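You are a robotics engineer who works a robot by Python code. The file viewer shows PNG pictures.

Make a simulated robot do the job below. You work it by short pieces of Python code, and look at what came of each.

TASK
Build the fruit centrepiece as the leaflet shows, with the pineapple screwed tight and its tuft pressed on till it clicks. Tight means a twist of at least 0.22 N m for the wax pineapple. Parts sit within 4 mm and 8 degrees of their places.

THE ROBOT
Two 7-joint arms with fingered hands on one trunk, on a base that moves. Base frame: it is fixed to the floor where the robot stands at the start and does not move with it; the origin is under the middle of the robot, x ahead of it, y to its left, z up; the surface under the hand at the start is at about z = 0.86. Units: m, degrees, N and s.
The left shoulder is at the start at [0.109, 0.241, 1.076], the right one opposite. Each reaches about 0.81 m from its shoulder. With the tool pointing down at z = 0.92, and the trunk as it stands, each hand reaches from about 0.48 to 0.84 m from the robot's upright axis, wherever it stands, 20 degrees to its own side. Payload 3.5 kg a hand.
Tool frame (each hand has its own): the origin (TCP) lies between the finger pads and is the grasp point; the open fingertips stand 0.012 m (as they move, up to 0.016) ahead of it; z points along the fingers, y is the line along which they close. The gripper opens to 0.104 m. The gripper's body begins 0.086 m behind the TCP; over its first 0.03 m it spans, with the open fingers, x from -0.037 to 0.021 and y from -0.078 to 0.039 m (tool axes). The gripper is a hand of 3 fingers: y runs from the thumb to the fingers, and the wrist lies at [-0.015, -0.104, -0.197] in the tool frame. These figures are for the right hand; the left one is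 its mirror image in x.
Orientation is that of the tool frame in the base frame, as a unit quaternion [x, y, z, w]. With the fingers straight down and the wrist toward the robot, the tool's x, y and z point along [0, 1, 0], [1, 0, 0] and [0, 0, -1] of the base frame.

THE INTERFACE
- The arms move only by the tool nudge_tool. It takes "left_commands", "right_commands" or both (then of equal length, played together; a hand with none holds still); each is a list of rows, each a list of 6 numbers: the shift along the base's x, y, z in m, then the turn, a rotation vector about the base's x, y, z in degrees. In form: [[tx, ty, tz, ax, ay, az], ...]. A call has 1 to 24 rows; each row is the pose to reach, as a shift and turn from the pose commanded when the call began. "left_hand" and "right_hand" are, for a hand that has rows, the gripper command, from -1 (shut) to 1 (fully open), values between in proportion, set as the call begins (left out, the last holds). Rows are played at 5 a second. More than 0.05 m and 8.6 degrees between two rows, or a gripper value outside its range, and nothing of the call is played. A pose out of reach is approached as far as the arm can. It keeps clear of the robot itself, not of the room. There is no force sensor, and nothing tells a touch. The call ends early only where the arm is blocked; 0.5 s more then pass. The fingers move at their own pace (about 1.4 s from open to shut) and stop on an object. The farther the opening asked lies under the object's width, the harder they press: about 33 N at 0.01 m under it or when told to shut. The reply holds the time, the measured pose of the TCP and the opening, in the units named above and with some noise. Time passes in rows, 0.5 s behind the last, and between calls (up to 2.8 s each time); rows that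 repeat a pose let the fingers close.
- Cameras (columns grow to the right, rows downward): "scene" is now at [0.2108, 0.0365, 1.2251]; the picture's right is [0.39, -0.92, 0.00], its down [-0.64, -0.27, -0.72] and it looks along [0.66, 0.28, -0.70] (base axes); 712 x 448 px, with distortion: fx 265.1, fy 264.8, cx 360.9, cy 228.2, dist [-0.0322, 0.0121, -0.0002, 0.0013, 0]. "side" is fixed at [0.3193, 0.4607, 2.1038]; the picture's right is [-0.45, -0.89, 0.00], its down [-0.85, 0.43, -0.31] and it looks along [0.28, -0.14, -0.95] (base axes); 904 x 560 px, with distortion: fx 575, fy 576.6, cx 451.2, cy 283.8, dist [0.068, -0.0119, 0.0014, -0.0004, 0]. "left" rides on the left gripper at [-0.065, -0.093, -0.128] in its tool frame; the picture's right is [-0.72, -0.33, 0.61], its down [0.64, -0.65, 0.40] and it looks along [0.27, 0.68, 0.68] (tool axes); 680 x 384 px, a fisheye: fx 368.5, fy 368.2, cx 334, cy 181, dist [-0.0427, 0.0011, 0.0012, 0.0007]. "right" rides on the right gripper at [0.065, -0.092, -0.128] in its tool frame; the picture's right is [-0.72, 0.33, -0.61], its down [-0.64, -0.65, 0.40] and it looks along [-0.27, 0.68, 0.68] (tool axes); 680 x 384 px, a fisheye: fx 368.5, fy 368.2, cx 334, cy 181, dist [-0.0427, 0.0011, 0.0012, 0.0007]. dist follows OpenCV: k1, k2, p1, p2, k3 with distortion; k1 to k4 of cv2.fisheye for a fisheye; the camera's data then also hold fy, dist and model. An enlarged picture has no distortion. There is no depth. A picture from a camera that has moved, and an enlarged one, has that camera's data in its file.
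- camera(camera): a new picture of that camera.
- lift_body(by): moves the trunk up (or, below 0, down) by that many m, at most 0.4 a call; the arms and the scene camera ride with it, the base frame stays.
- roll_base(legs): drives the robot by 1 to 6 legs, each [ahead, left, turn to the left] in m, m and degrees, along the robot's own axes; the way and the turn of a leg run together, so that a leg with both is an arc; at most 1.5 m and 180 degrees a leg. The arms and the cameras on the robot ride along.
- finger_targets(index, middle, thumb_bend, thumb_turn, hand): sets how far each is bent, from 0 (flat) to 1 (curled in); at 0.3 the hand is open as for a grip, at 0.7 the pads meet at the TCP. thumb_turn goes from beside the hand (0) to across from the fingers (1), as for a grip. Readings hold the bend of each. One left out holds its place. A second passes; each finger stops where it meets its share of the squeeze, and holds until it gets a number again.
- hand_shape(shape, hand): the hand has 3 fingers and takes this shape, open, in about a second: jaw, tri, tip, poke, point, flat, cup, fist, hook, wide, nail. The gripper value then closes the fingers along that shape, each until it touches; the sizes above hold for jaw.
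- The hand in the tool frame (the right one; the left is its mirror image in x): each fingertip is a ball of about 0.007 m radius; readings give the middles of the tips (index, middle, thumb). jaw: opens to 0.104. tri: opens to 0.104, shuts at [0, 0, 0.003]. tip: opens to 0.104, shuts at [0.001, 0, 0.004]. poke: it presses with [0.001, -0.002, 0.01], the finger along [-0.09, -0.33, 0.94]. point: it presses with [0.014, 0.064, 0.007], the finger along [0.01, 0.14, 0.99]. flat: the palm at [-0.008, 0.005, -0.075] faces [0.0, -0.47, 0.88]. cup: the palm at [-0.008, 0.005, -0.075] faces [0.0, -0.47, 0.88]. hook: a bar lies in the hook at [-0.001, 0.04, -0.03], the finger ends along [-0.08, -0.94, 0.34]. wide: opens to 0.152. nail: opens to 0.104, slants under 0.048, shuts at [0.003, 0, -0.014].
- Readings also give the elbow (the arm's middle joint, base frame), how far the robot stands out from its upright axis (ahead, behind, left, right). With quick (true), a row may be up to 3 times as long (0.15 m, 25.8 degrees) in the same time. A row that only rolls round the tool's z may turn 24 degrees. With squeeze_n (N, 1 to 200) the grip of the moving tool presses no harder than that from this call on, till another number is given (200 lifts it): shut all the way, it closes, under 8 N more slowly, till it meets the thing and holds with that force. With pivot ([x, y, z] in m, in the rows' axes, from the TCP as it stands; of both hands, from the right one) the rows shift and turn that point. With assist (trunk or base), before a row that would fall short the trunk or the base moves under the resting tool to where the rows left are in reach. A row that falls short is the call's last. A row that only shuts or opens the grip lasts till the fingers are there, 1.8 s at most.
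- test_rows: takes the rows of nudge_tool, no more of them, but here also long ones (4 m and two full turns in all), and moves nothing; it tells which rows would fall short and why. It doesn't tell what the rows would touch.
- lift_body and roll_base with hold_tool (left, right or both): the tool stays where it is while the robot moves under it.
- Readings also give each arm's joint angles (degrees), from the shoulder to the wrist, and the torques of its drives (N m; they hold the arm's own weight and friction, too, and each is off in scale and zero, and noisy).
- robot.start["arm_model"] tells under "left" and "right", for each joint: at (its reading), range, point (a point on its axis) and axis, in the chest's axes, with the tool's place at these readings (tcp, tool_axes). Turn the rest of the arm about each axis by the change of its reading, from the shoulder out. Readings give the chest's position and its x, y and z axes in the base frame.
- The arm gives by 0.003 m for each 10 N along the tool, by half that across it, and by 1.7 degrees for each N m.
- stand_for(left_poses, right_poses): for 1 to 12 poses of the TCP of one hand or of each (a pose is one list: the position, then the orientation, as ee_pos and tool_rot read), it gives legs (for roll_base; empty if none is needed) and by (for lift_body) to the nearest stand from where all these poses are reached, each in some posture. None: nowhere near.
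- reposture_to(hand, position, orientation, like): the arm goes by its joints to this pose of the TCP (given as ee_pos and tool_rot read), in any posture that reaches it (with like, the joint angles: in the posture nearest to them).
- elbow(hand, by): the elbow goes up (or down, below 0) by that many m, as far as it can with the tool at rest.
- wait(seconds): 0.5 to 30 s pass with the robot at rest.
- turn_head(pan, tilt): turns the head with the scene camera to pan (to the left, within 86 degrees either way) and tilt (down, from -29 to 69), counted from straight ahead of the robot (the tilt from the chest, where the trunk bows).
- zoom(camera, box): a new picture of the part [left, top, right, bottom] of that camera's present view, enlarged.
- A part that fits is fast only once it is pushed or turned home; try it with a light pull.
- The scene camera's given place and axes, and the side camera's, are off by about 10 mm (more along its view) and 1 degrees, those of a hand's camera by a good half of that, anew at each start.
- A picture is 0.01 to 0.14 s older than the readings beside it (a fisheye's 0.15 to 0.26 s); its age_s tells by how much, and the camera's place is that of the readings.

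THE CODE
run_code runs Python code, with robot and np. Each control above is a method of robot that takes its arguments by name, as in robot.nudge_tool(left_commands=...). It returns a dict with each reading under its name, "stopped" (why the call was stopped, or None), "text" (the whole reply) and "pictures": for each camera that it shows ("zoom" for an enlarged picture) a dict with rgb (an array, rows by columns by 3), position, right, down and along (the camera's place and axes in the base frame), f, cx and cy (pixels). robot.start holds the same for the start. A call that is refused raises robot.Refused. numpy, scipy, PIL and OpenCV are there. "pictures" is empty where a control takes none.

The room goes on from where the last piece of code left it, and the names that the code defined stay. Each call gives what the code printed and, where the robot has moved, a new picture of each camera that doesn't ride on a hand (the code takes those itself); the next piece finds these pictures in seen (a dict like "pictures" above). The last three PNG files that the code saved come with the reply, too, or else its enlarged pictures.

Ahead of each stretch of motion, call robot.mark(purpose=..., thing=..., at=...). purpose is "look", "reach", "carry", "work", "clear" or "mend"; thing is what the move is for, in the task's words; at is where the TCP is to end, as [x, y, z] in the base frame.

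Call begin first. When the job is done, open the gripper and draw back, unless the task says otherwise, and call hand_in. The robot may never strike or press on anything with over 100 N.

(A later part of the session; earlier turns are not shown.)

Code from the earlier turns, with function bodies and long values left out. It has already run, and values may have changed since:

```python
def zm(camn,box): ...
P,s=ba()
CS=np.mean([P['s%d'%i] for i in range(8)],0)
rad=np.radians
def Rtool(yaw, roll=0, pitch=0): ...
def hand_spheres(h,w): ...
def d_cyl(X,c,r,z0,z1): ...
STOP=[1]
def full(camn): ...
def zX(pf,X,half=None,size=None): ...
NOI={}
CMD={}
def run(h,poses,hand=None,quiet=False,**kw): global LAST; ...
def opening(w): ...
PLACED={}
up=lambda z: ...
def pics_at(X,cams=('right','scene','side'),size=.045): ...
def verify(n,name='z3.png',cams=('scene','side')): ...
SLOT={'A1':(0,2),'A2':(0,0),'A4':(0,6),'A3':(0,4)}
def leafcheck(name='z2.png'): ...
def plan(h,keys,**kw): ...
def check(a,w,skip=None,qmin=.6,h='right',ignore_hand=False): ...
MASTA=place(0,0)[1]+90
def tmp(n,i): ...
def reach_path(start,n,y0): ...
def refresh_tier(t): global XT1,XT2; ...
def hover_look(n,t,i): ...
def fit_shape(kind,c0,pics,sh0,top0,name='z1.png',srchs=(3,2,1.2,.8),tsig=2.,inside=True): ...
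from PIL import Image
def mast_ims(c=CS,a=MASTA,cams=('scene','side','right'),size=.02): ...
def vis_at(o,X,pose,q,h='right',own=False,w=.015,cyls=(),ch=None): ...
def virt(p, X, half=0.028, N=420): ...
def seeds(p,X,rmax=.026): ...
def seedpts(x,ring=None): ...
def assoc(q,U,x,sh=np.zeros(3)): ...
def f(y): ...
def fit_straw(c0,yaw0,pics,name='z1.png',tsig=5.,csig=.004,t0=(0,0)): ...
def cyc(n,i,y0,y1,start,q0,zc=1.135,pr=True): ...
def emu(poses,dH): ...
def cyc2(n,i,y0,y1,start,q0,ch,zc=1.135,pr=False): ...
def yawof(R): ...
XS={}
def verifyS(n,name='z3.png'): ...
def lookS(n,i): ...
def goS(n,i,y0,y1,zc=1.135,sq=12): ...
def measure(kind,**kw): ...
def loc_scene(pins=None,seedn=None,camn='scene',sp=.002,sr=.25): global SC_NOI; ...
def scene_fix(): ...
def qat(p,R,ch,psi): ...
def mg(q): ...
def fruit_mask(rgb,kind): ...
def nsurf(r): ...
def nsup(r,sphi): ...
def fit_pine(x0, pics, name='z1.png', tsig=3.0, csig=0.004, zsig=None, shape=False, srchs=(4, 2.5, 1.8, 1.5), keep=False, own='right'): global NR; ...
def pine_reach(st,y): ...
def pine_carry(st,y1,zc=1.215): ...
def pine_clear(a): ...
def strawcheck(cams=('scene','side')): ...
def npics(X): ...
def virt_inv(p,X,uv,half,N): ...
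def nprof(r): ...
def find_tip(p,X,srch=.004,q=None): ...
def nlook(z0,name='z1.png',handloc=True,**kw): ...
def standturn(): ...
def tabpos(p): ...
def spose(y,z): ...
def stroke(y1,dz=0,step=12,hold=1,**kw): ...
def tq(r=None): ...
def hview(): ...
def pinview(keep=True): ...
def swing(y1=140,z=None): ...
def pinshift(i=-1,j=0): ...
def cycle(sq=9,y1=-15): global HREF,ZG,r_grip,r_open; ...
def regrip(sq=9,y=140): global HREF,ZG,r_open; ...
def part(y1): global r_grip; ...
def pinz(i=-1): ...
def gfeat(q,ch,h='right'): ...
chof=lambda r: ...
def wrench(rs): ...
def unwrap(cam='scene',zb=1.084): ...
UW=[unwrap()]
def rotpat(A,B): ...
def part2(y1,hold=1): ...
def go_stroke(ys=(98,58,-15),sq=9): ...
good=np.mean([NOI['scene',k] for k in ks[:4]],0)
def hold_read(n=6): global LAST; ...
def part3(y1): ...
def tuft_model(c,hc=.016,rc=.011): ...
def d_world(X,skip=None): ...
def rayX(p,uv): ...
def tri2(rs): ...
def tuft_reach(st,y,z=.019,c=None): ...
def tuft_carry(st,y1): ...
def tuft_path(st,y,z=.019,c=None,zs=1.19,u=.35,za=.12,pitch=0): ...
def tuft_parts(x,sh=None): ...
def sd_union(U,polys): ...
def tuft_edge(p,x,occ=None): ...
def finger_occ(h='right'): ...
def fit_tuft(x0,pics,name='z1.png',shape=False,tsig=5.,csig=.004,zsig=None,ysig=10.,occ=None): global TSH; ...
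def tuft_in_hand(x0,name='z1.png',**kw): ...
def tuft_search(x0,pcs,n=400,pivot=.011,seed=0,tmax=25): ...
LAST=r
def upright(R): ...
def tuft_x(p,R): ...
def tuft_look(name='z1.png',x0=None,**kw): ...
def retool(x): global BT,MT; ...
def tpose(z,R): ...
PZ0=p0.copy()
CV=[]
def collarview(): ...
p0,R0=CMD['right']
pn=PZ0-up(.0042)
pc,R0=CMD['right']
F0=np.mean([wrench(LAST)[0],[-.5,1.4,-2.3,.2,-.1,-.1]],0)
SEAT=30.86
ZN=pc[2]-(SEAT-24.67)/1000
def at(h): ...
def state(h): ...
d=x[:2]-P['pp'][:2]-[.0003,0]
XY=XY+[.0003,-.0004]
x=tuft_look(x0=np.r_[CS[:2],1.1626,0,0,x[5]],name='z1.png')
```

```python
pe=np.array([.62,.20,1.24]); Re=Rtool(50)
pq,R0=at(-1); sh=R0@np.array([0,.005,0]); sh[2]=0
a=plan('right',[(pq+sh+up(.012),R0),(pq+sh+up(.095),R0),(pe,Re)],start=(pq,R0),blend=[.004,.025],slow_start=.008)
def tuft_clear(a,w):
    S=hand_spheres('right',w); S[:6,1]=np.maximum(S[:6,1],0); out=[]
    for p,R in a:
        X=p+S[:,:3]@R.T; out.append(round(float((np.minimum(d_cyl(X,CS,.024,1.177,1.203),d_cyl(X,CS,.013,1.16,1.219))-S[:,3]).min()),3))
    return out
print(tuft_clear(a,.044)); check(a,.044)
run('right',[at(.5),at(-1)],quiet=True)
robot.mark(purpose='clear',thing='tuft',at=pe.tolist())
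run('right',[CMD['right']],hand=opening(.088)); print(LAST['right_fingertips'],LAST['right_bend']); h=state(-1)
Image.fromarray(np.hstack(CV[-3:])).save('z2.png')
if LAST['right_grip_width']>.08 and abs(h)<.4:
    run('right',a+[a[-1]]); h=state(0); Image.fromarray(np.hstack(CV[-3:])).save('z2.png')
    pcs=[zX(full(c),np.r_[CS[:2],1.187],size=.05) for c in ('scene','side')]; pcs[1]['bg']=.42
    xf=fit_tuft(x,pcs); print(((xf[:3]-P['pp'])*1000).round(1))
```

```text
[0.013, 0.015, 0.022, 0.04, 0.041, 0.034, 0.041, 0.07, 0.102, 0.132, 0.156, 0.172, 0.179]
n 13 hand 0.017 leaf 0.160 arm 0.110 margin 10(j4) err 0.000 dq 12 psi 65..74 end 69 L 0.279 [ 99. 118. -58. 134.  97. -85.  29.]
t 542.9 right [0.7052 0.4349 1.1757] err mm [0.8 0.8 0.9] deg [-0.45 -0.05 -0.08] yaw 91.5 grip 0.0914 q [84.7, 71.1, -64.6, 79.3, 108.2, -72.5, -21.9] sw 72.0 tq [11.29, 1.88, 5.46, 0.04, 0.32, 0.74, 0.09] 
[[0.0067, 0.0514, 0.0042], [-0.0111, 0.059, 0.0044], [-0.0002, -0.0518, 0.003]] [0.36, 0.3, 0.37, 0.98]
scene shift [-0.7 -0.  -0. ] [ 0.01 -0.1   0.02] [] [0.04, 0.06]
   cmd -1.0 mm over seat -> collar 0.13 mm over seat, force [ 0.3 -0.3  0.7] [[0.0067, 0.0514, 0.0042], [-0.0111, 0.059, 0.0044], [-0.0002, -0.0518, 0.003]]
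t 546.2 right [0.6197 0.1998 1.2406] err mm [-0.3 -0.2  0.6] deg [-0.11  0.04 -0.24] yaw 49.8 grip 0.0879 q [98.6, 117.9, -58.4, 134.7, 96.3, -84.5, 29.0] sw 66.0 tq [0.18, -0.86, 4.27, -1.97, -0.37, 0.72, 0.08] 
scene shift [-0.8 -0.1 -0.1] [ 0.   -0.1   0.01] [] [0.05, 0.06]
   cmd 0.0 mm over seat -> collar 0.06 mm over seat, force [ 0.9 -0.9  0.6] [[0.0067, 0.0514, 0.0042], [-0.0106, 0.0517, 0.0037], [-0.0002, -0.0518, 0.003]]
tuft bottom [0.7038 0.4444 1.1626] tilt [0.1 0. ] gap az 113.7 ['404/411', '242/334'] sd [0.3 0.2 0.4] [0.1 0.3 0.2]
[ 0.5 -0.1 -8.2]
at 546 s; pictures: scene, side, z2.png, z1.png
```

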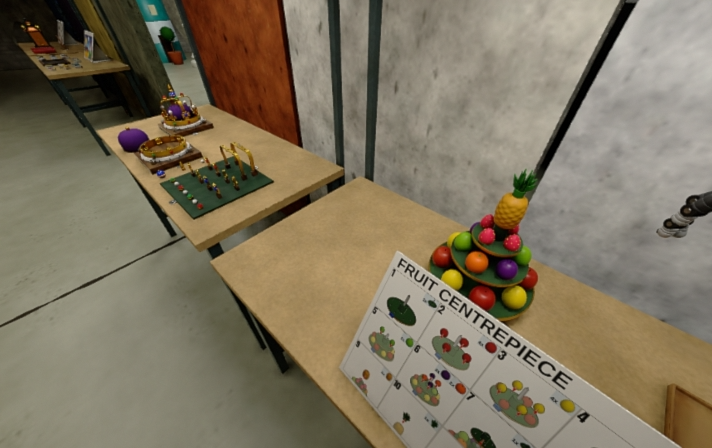

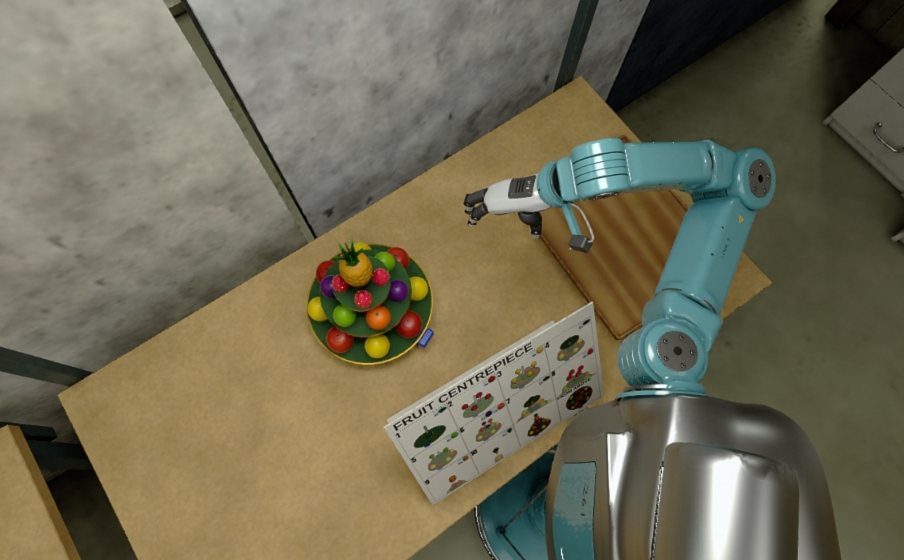

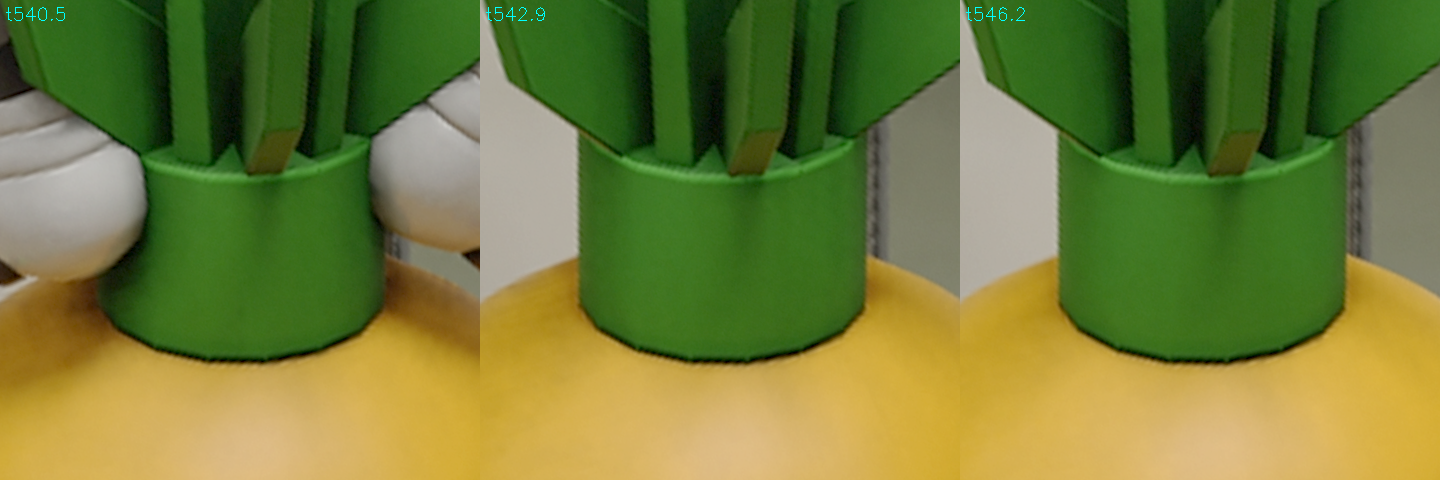

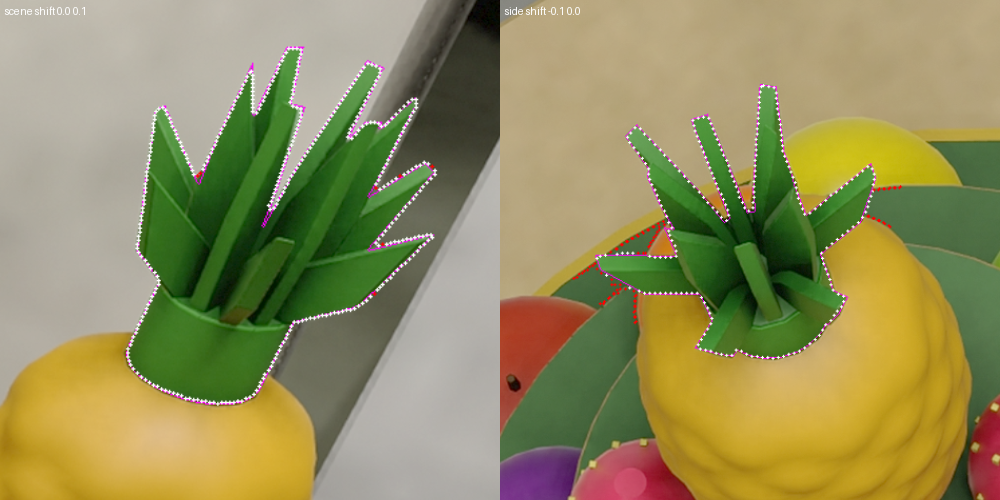

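```python
UW.append(unwrap()); print('pineapple turn since release',rotpat(UW[-2],UW[-1]),'stand',standturn())
try: leafcheck()
except Exception as e: print('leafcheck',e)
NOI['scene',STOP[0]]=good
for n in sorted(PLACED):
    if n[0]!='S':
        print(SLOT[n],end=' ')
        try: verify(n,name=None)
        except Exception as e: print(n,e)
for m in ('S1','S3','S4'):
    x_,ne,sd=fit_straw(XS[m][:3],np.degrees(XS[m][5]),pics_at(XS[m][:3],('scene','side'),size=.034),None,csig=.002); i=SLOT[m][1]; a_=rad(MASTA+45+90*i)
    print(m,'off ideal place (mm)',((x_[:2]-CS[:2]-.0382*np.array([np.cos(a_),np.sin(a_)]))*1000).round(1),'z %.4f'%x_[2],'tilt',np.degrees(x_[3:5]).round(1),ne)
Image.fromarray(zm('side',[290,228,450,378])['rgb']).save('z1.png')
z=zX(full('scene'),np.r_[CS[:2],1.03],size=.26); im,pj,el=virt(z,np.r_[CS[:2],1.03],half=.2,N=800); Image.fromarray((255*(im/255.)**.8).astype(np.uint8)).save('z2.png')
Image.fromarray(zm('side',[515,375,610,445])['rgb']).save('z3.png')
```

```text
pineapple turn since release (0.25, 0.98) stand (np.float64(-0.01), np.float64(1.0))
(0, 2) A1 off (mm) [-0.1 -0.8 -0.2] tilt [-0.3  0.1] [42, 47] [1, 1] sd [0.4 0.2 0.7] mm [0.4 0.5] deg
(0, 0) A2 off (mm) [-0.8  0.4  1. ] tilt [-0.1 -0.4] [67, 71] [1, 1] sd [0.3 0.2 0.7] mm [0.4 0.4] deg
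(0, 4) A3 off (mm) [ 1.3  0.2 -1.1] tilt [ 0.3 -0.8] [7, 43] [0, 1] sd [0.6 0.2 1. ] mm [0.5 0.6] deg
(0, 6) A4 off (mm) [-0.1 -0.   0.3] tilt [ 0.6 -0.3] [49, 65] [1, 1] sd [0.3 0.2 0.7] mm [0.4 0.4] deg
(1, 1) G1 off (mm) [-0.4  0.2 -0.5] tilt [-0.7  2.4] [43, 53] [0, 0] sd [0.4 0.2 0.7] mm [1.6 1.9] deg
(1, 4) G2 off (mm) [ 0.6 -0.   0.3] tilt [-1.2  1.9] [44, 66] [0, 0] sd [0.4 0.2 0.7] mm [1.8 1.7] deg
(0, 7) L1 off (mm) [-0.7  0.1 -0.3] tilt [-0.2  0.2] [62, 76] [0, 0] sd [0.4 0.2 0.8] mm [1.3 1.7] deg
(0, 1) L2 off (mm) [ 0.8  0.1 -0.5] tilt [-0.3  0.4] [56, 61] [0, 0] sd [0.4 0.2 0.8] mm [1.3 1.1] deg
(0, 5) L3 off (mm) [ 0.1  0.5 -0.8] tilt [-0.   0.9] [38, 53] [0, 0] sd [0.4 0.3 0.8] mm [2.  1.4] deg
(0, 3) L4 off (mm) [-0.7 -0.9 -0.5] tilt [ 0.3 -0.2] [1, 27] [0, 0] sd [1.  0.3 2.1] mm [2.8 2.8] deg
(1, 2) O1 off (mm) [ 0.3  0.8 -1.4] tilt [-0.  0.] [3, 11] [0, 0] sd [0.6 0.4 1. ] mm [3. 3.] deg
(1, 5) O2 off (mm) [ 0.3 -0.1  0.7] tilt [0. 0.] [86, 79] [1, 1] sd [0.3 0.2 0.6] mm [0.4 0.5] deg
(1, 0) P1 off (mm) [-0.3  0.8  0.9] tilt [-0.3  0.3] [80, 69] [1, 1] sd [0.3 0.2 0.6] mm [0.4 0.5] deg
(1, 3) P2 off (mm) [ 1.1  0.1 -0. ] tilt [ 0.6 -0.5] [31, 57] [0, 1] sd [0.4 0.2 0.7] mm [0.5 0.6] deg
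S1 off ideal place (mm) [ 2.3 -0.3] z 1.0637 tilt [-0.1  0.3] ['7/12', '8/9']
S3 off ideal place (mm) [-1.1  0.7] z 1.0638 tilt [ 0.1 -0. ] ['8/11', '9/9']
S4 off ideal place (mm) [1.  1.7] z 1.0639 tilt [0.2 0. ] ['9/15', '9/10']
at 546 s; pictures: z1.png, z2.png, z3.png
```

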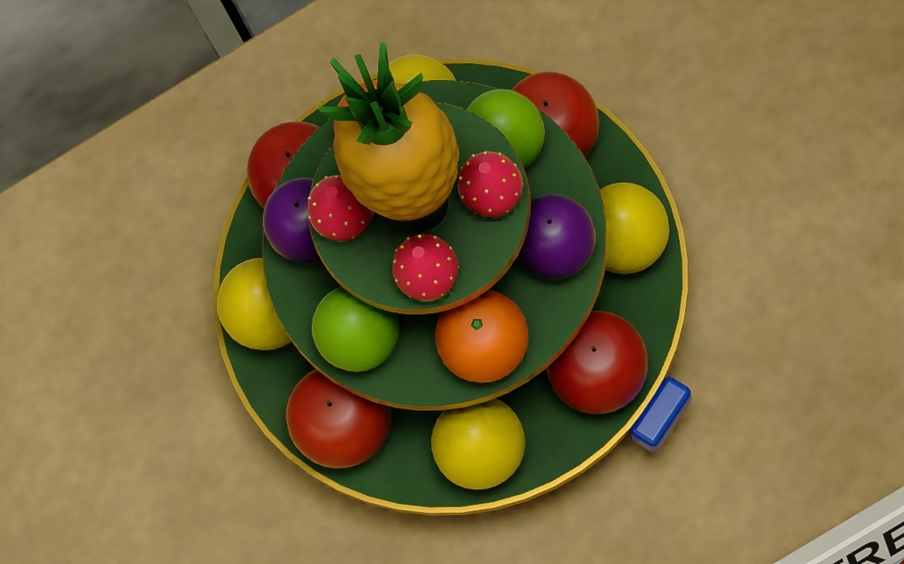

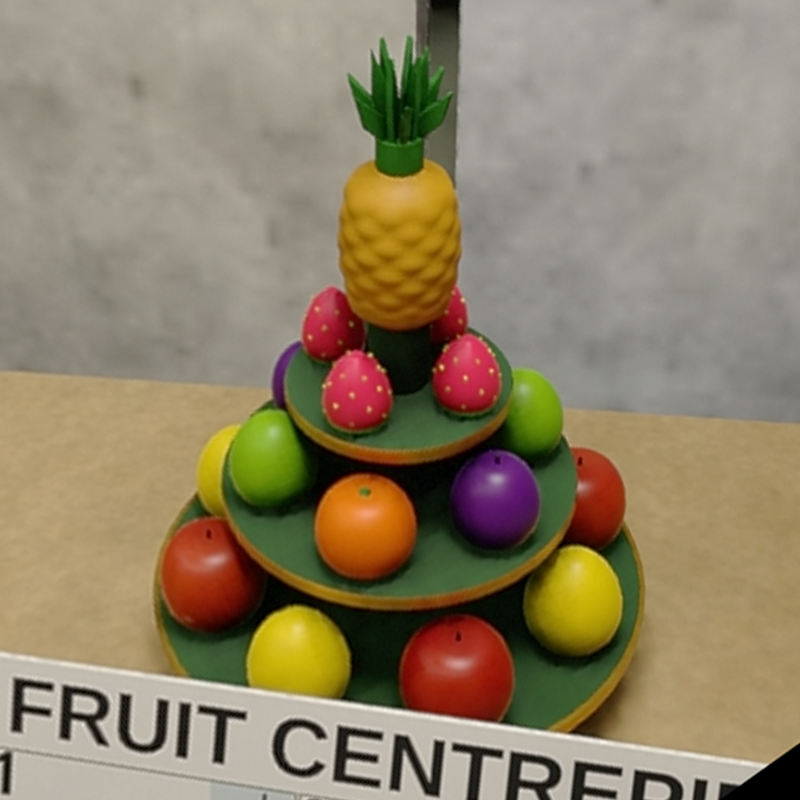

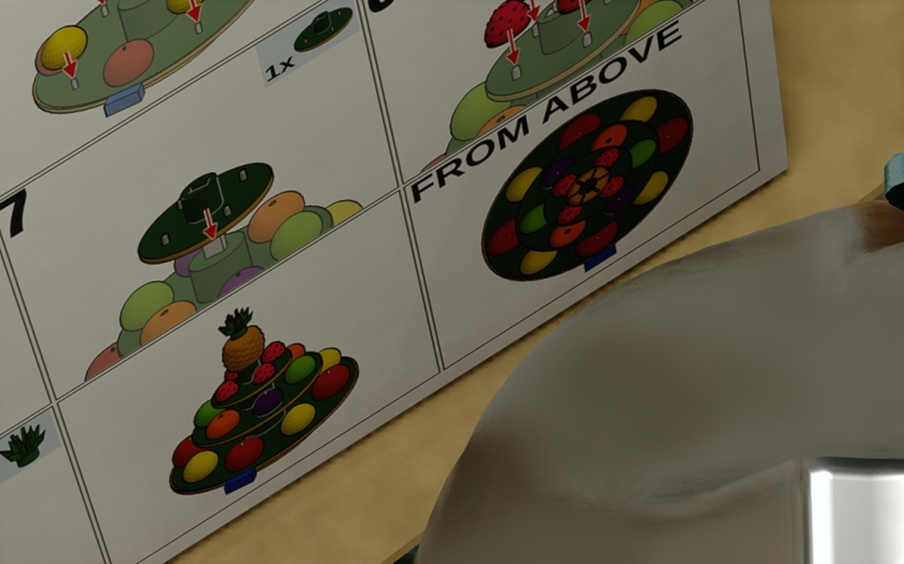

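Request:
hand_in()

```text
Handed in.
```

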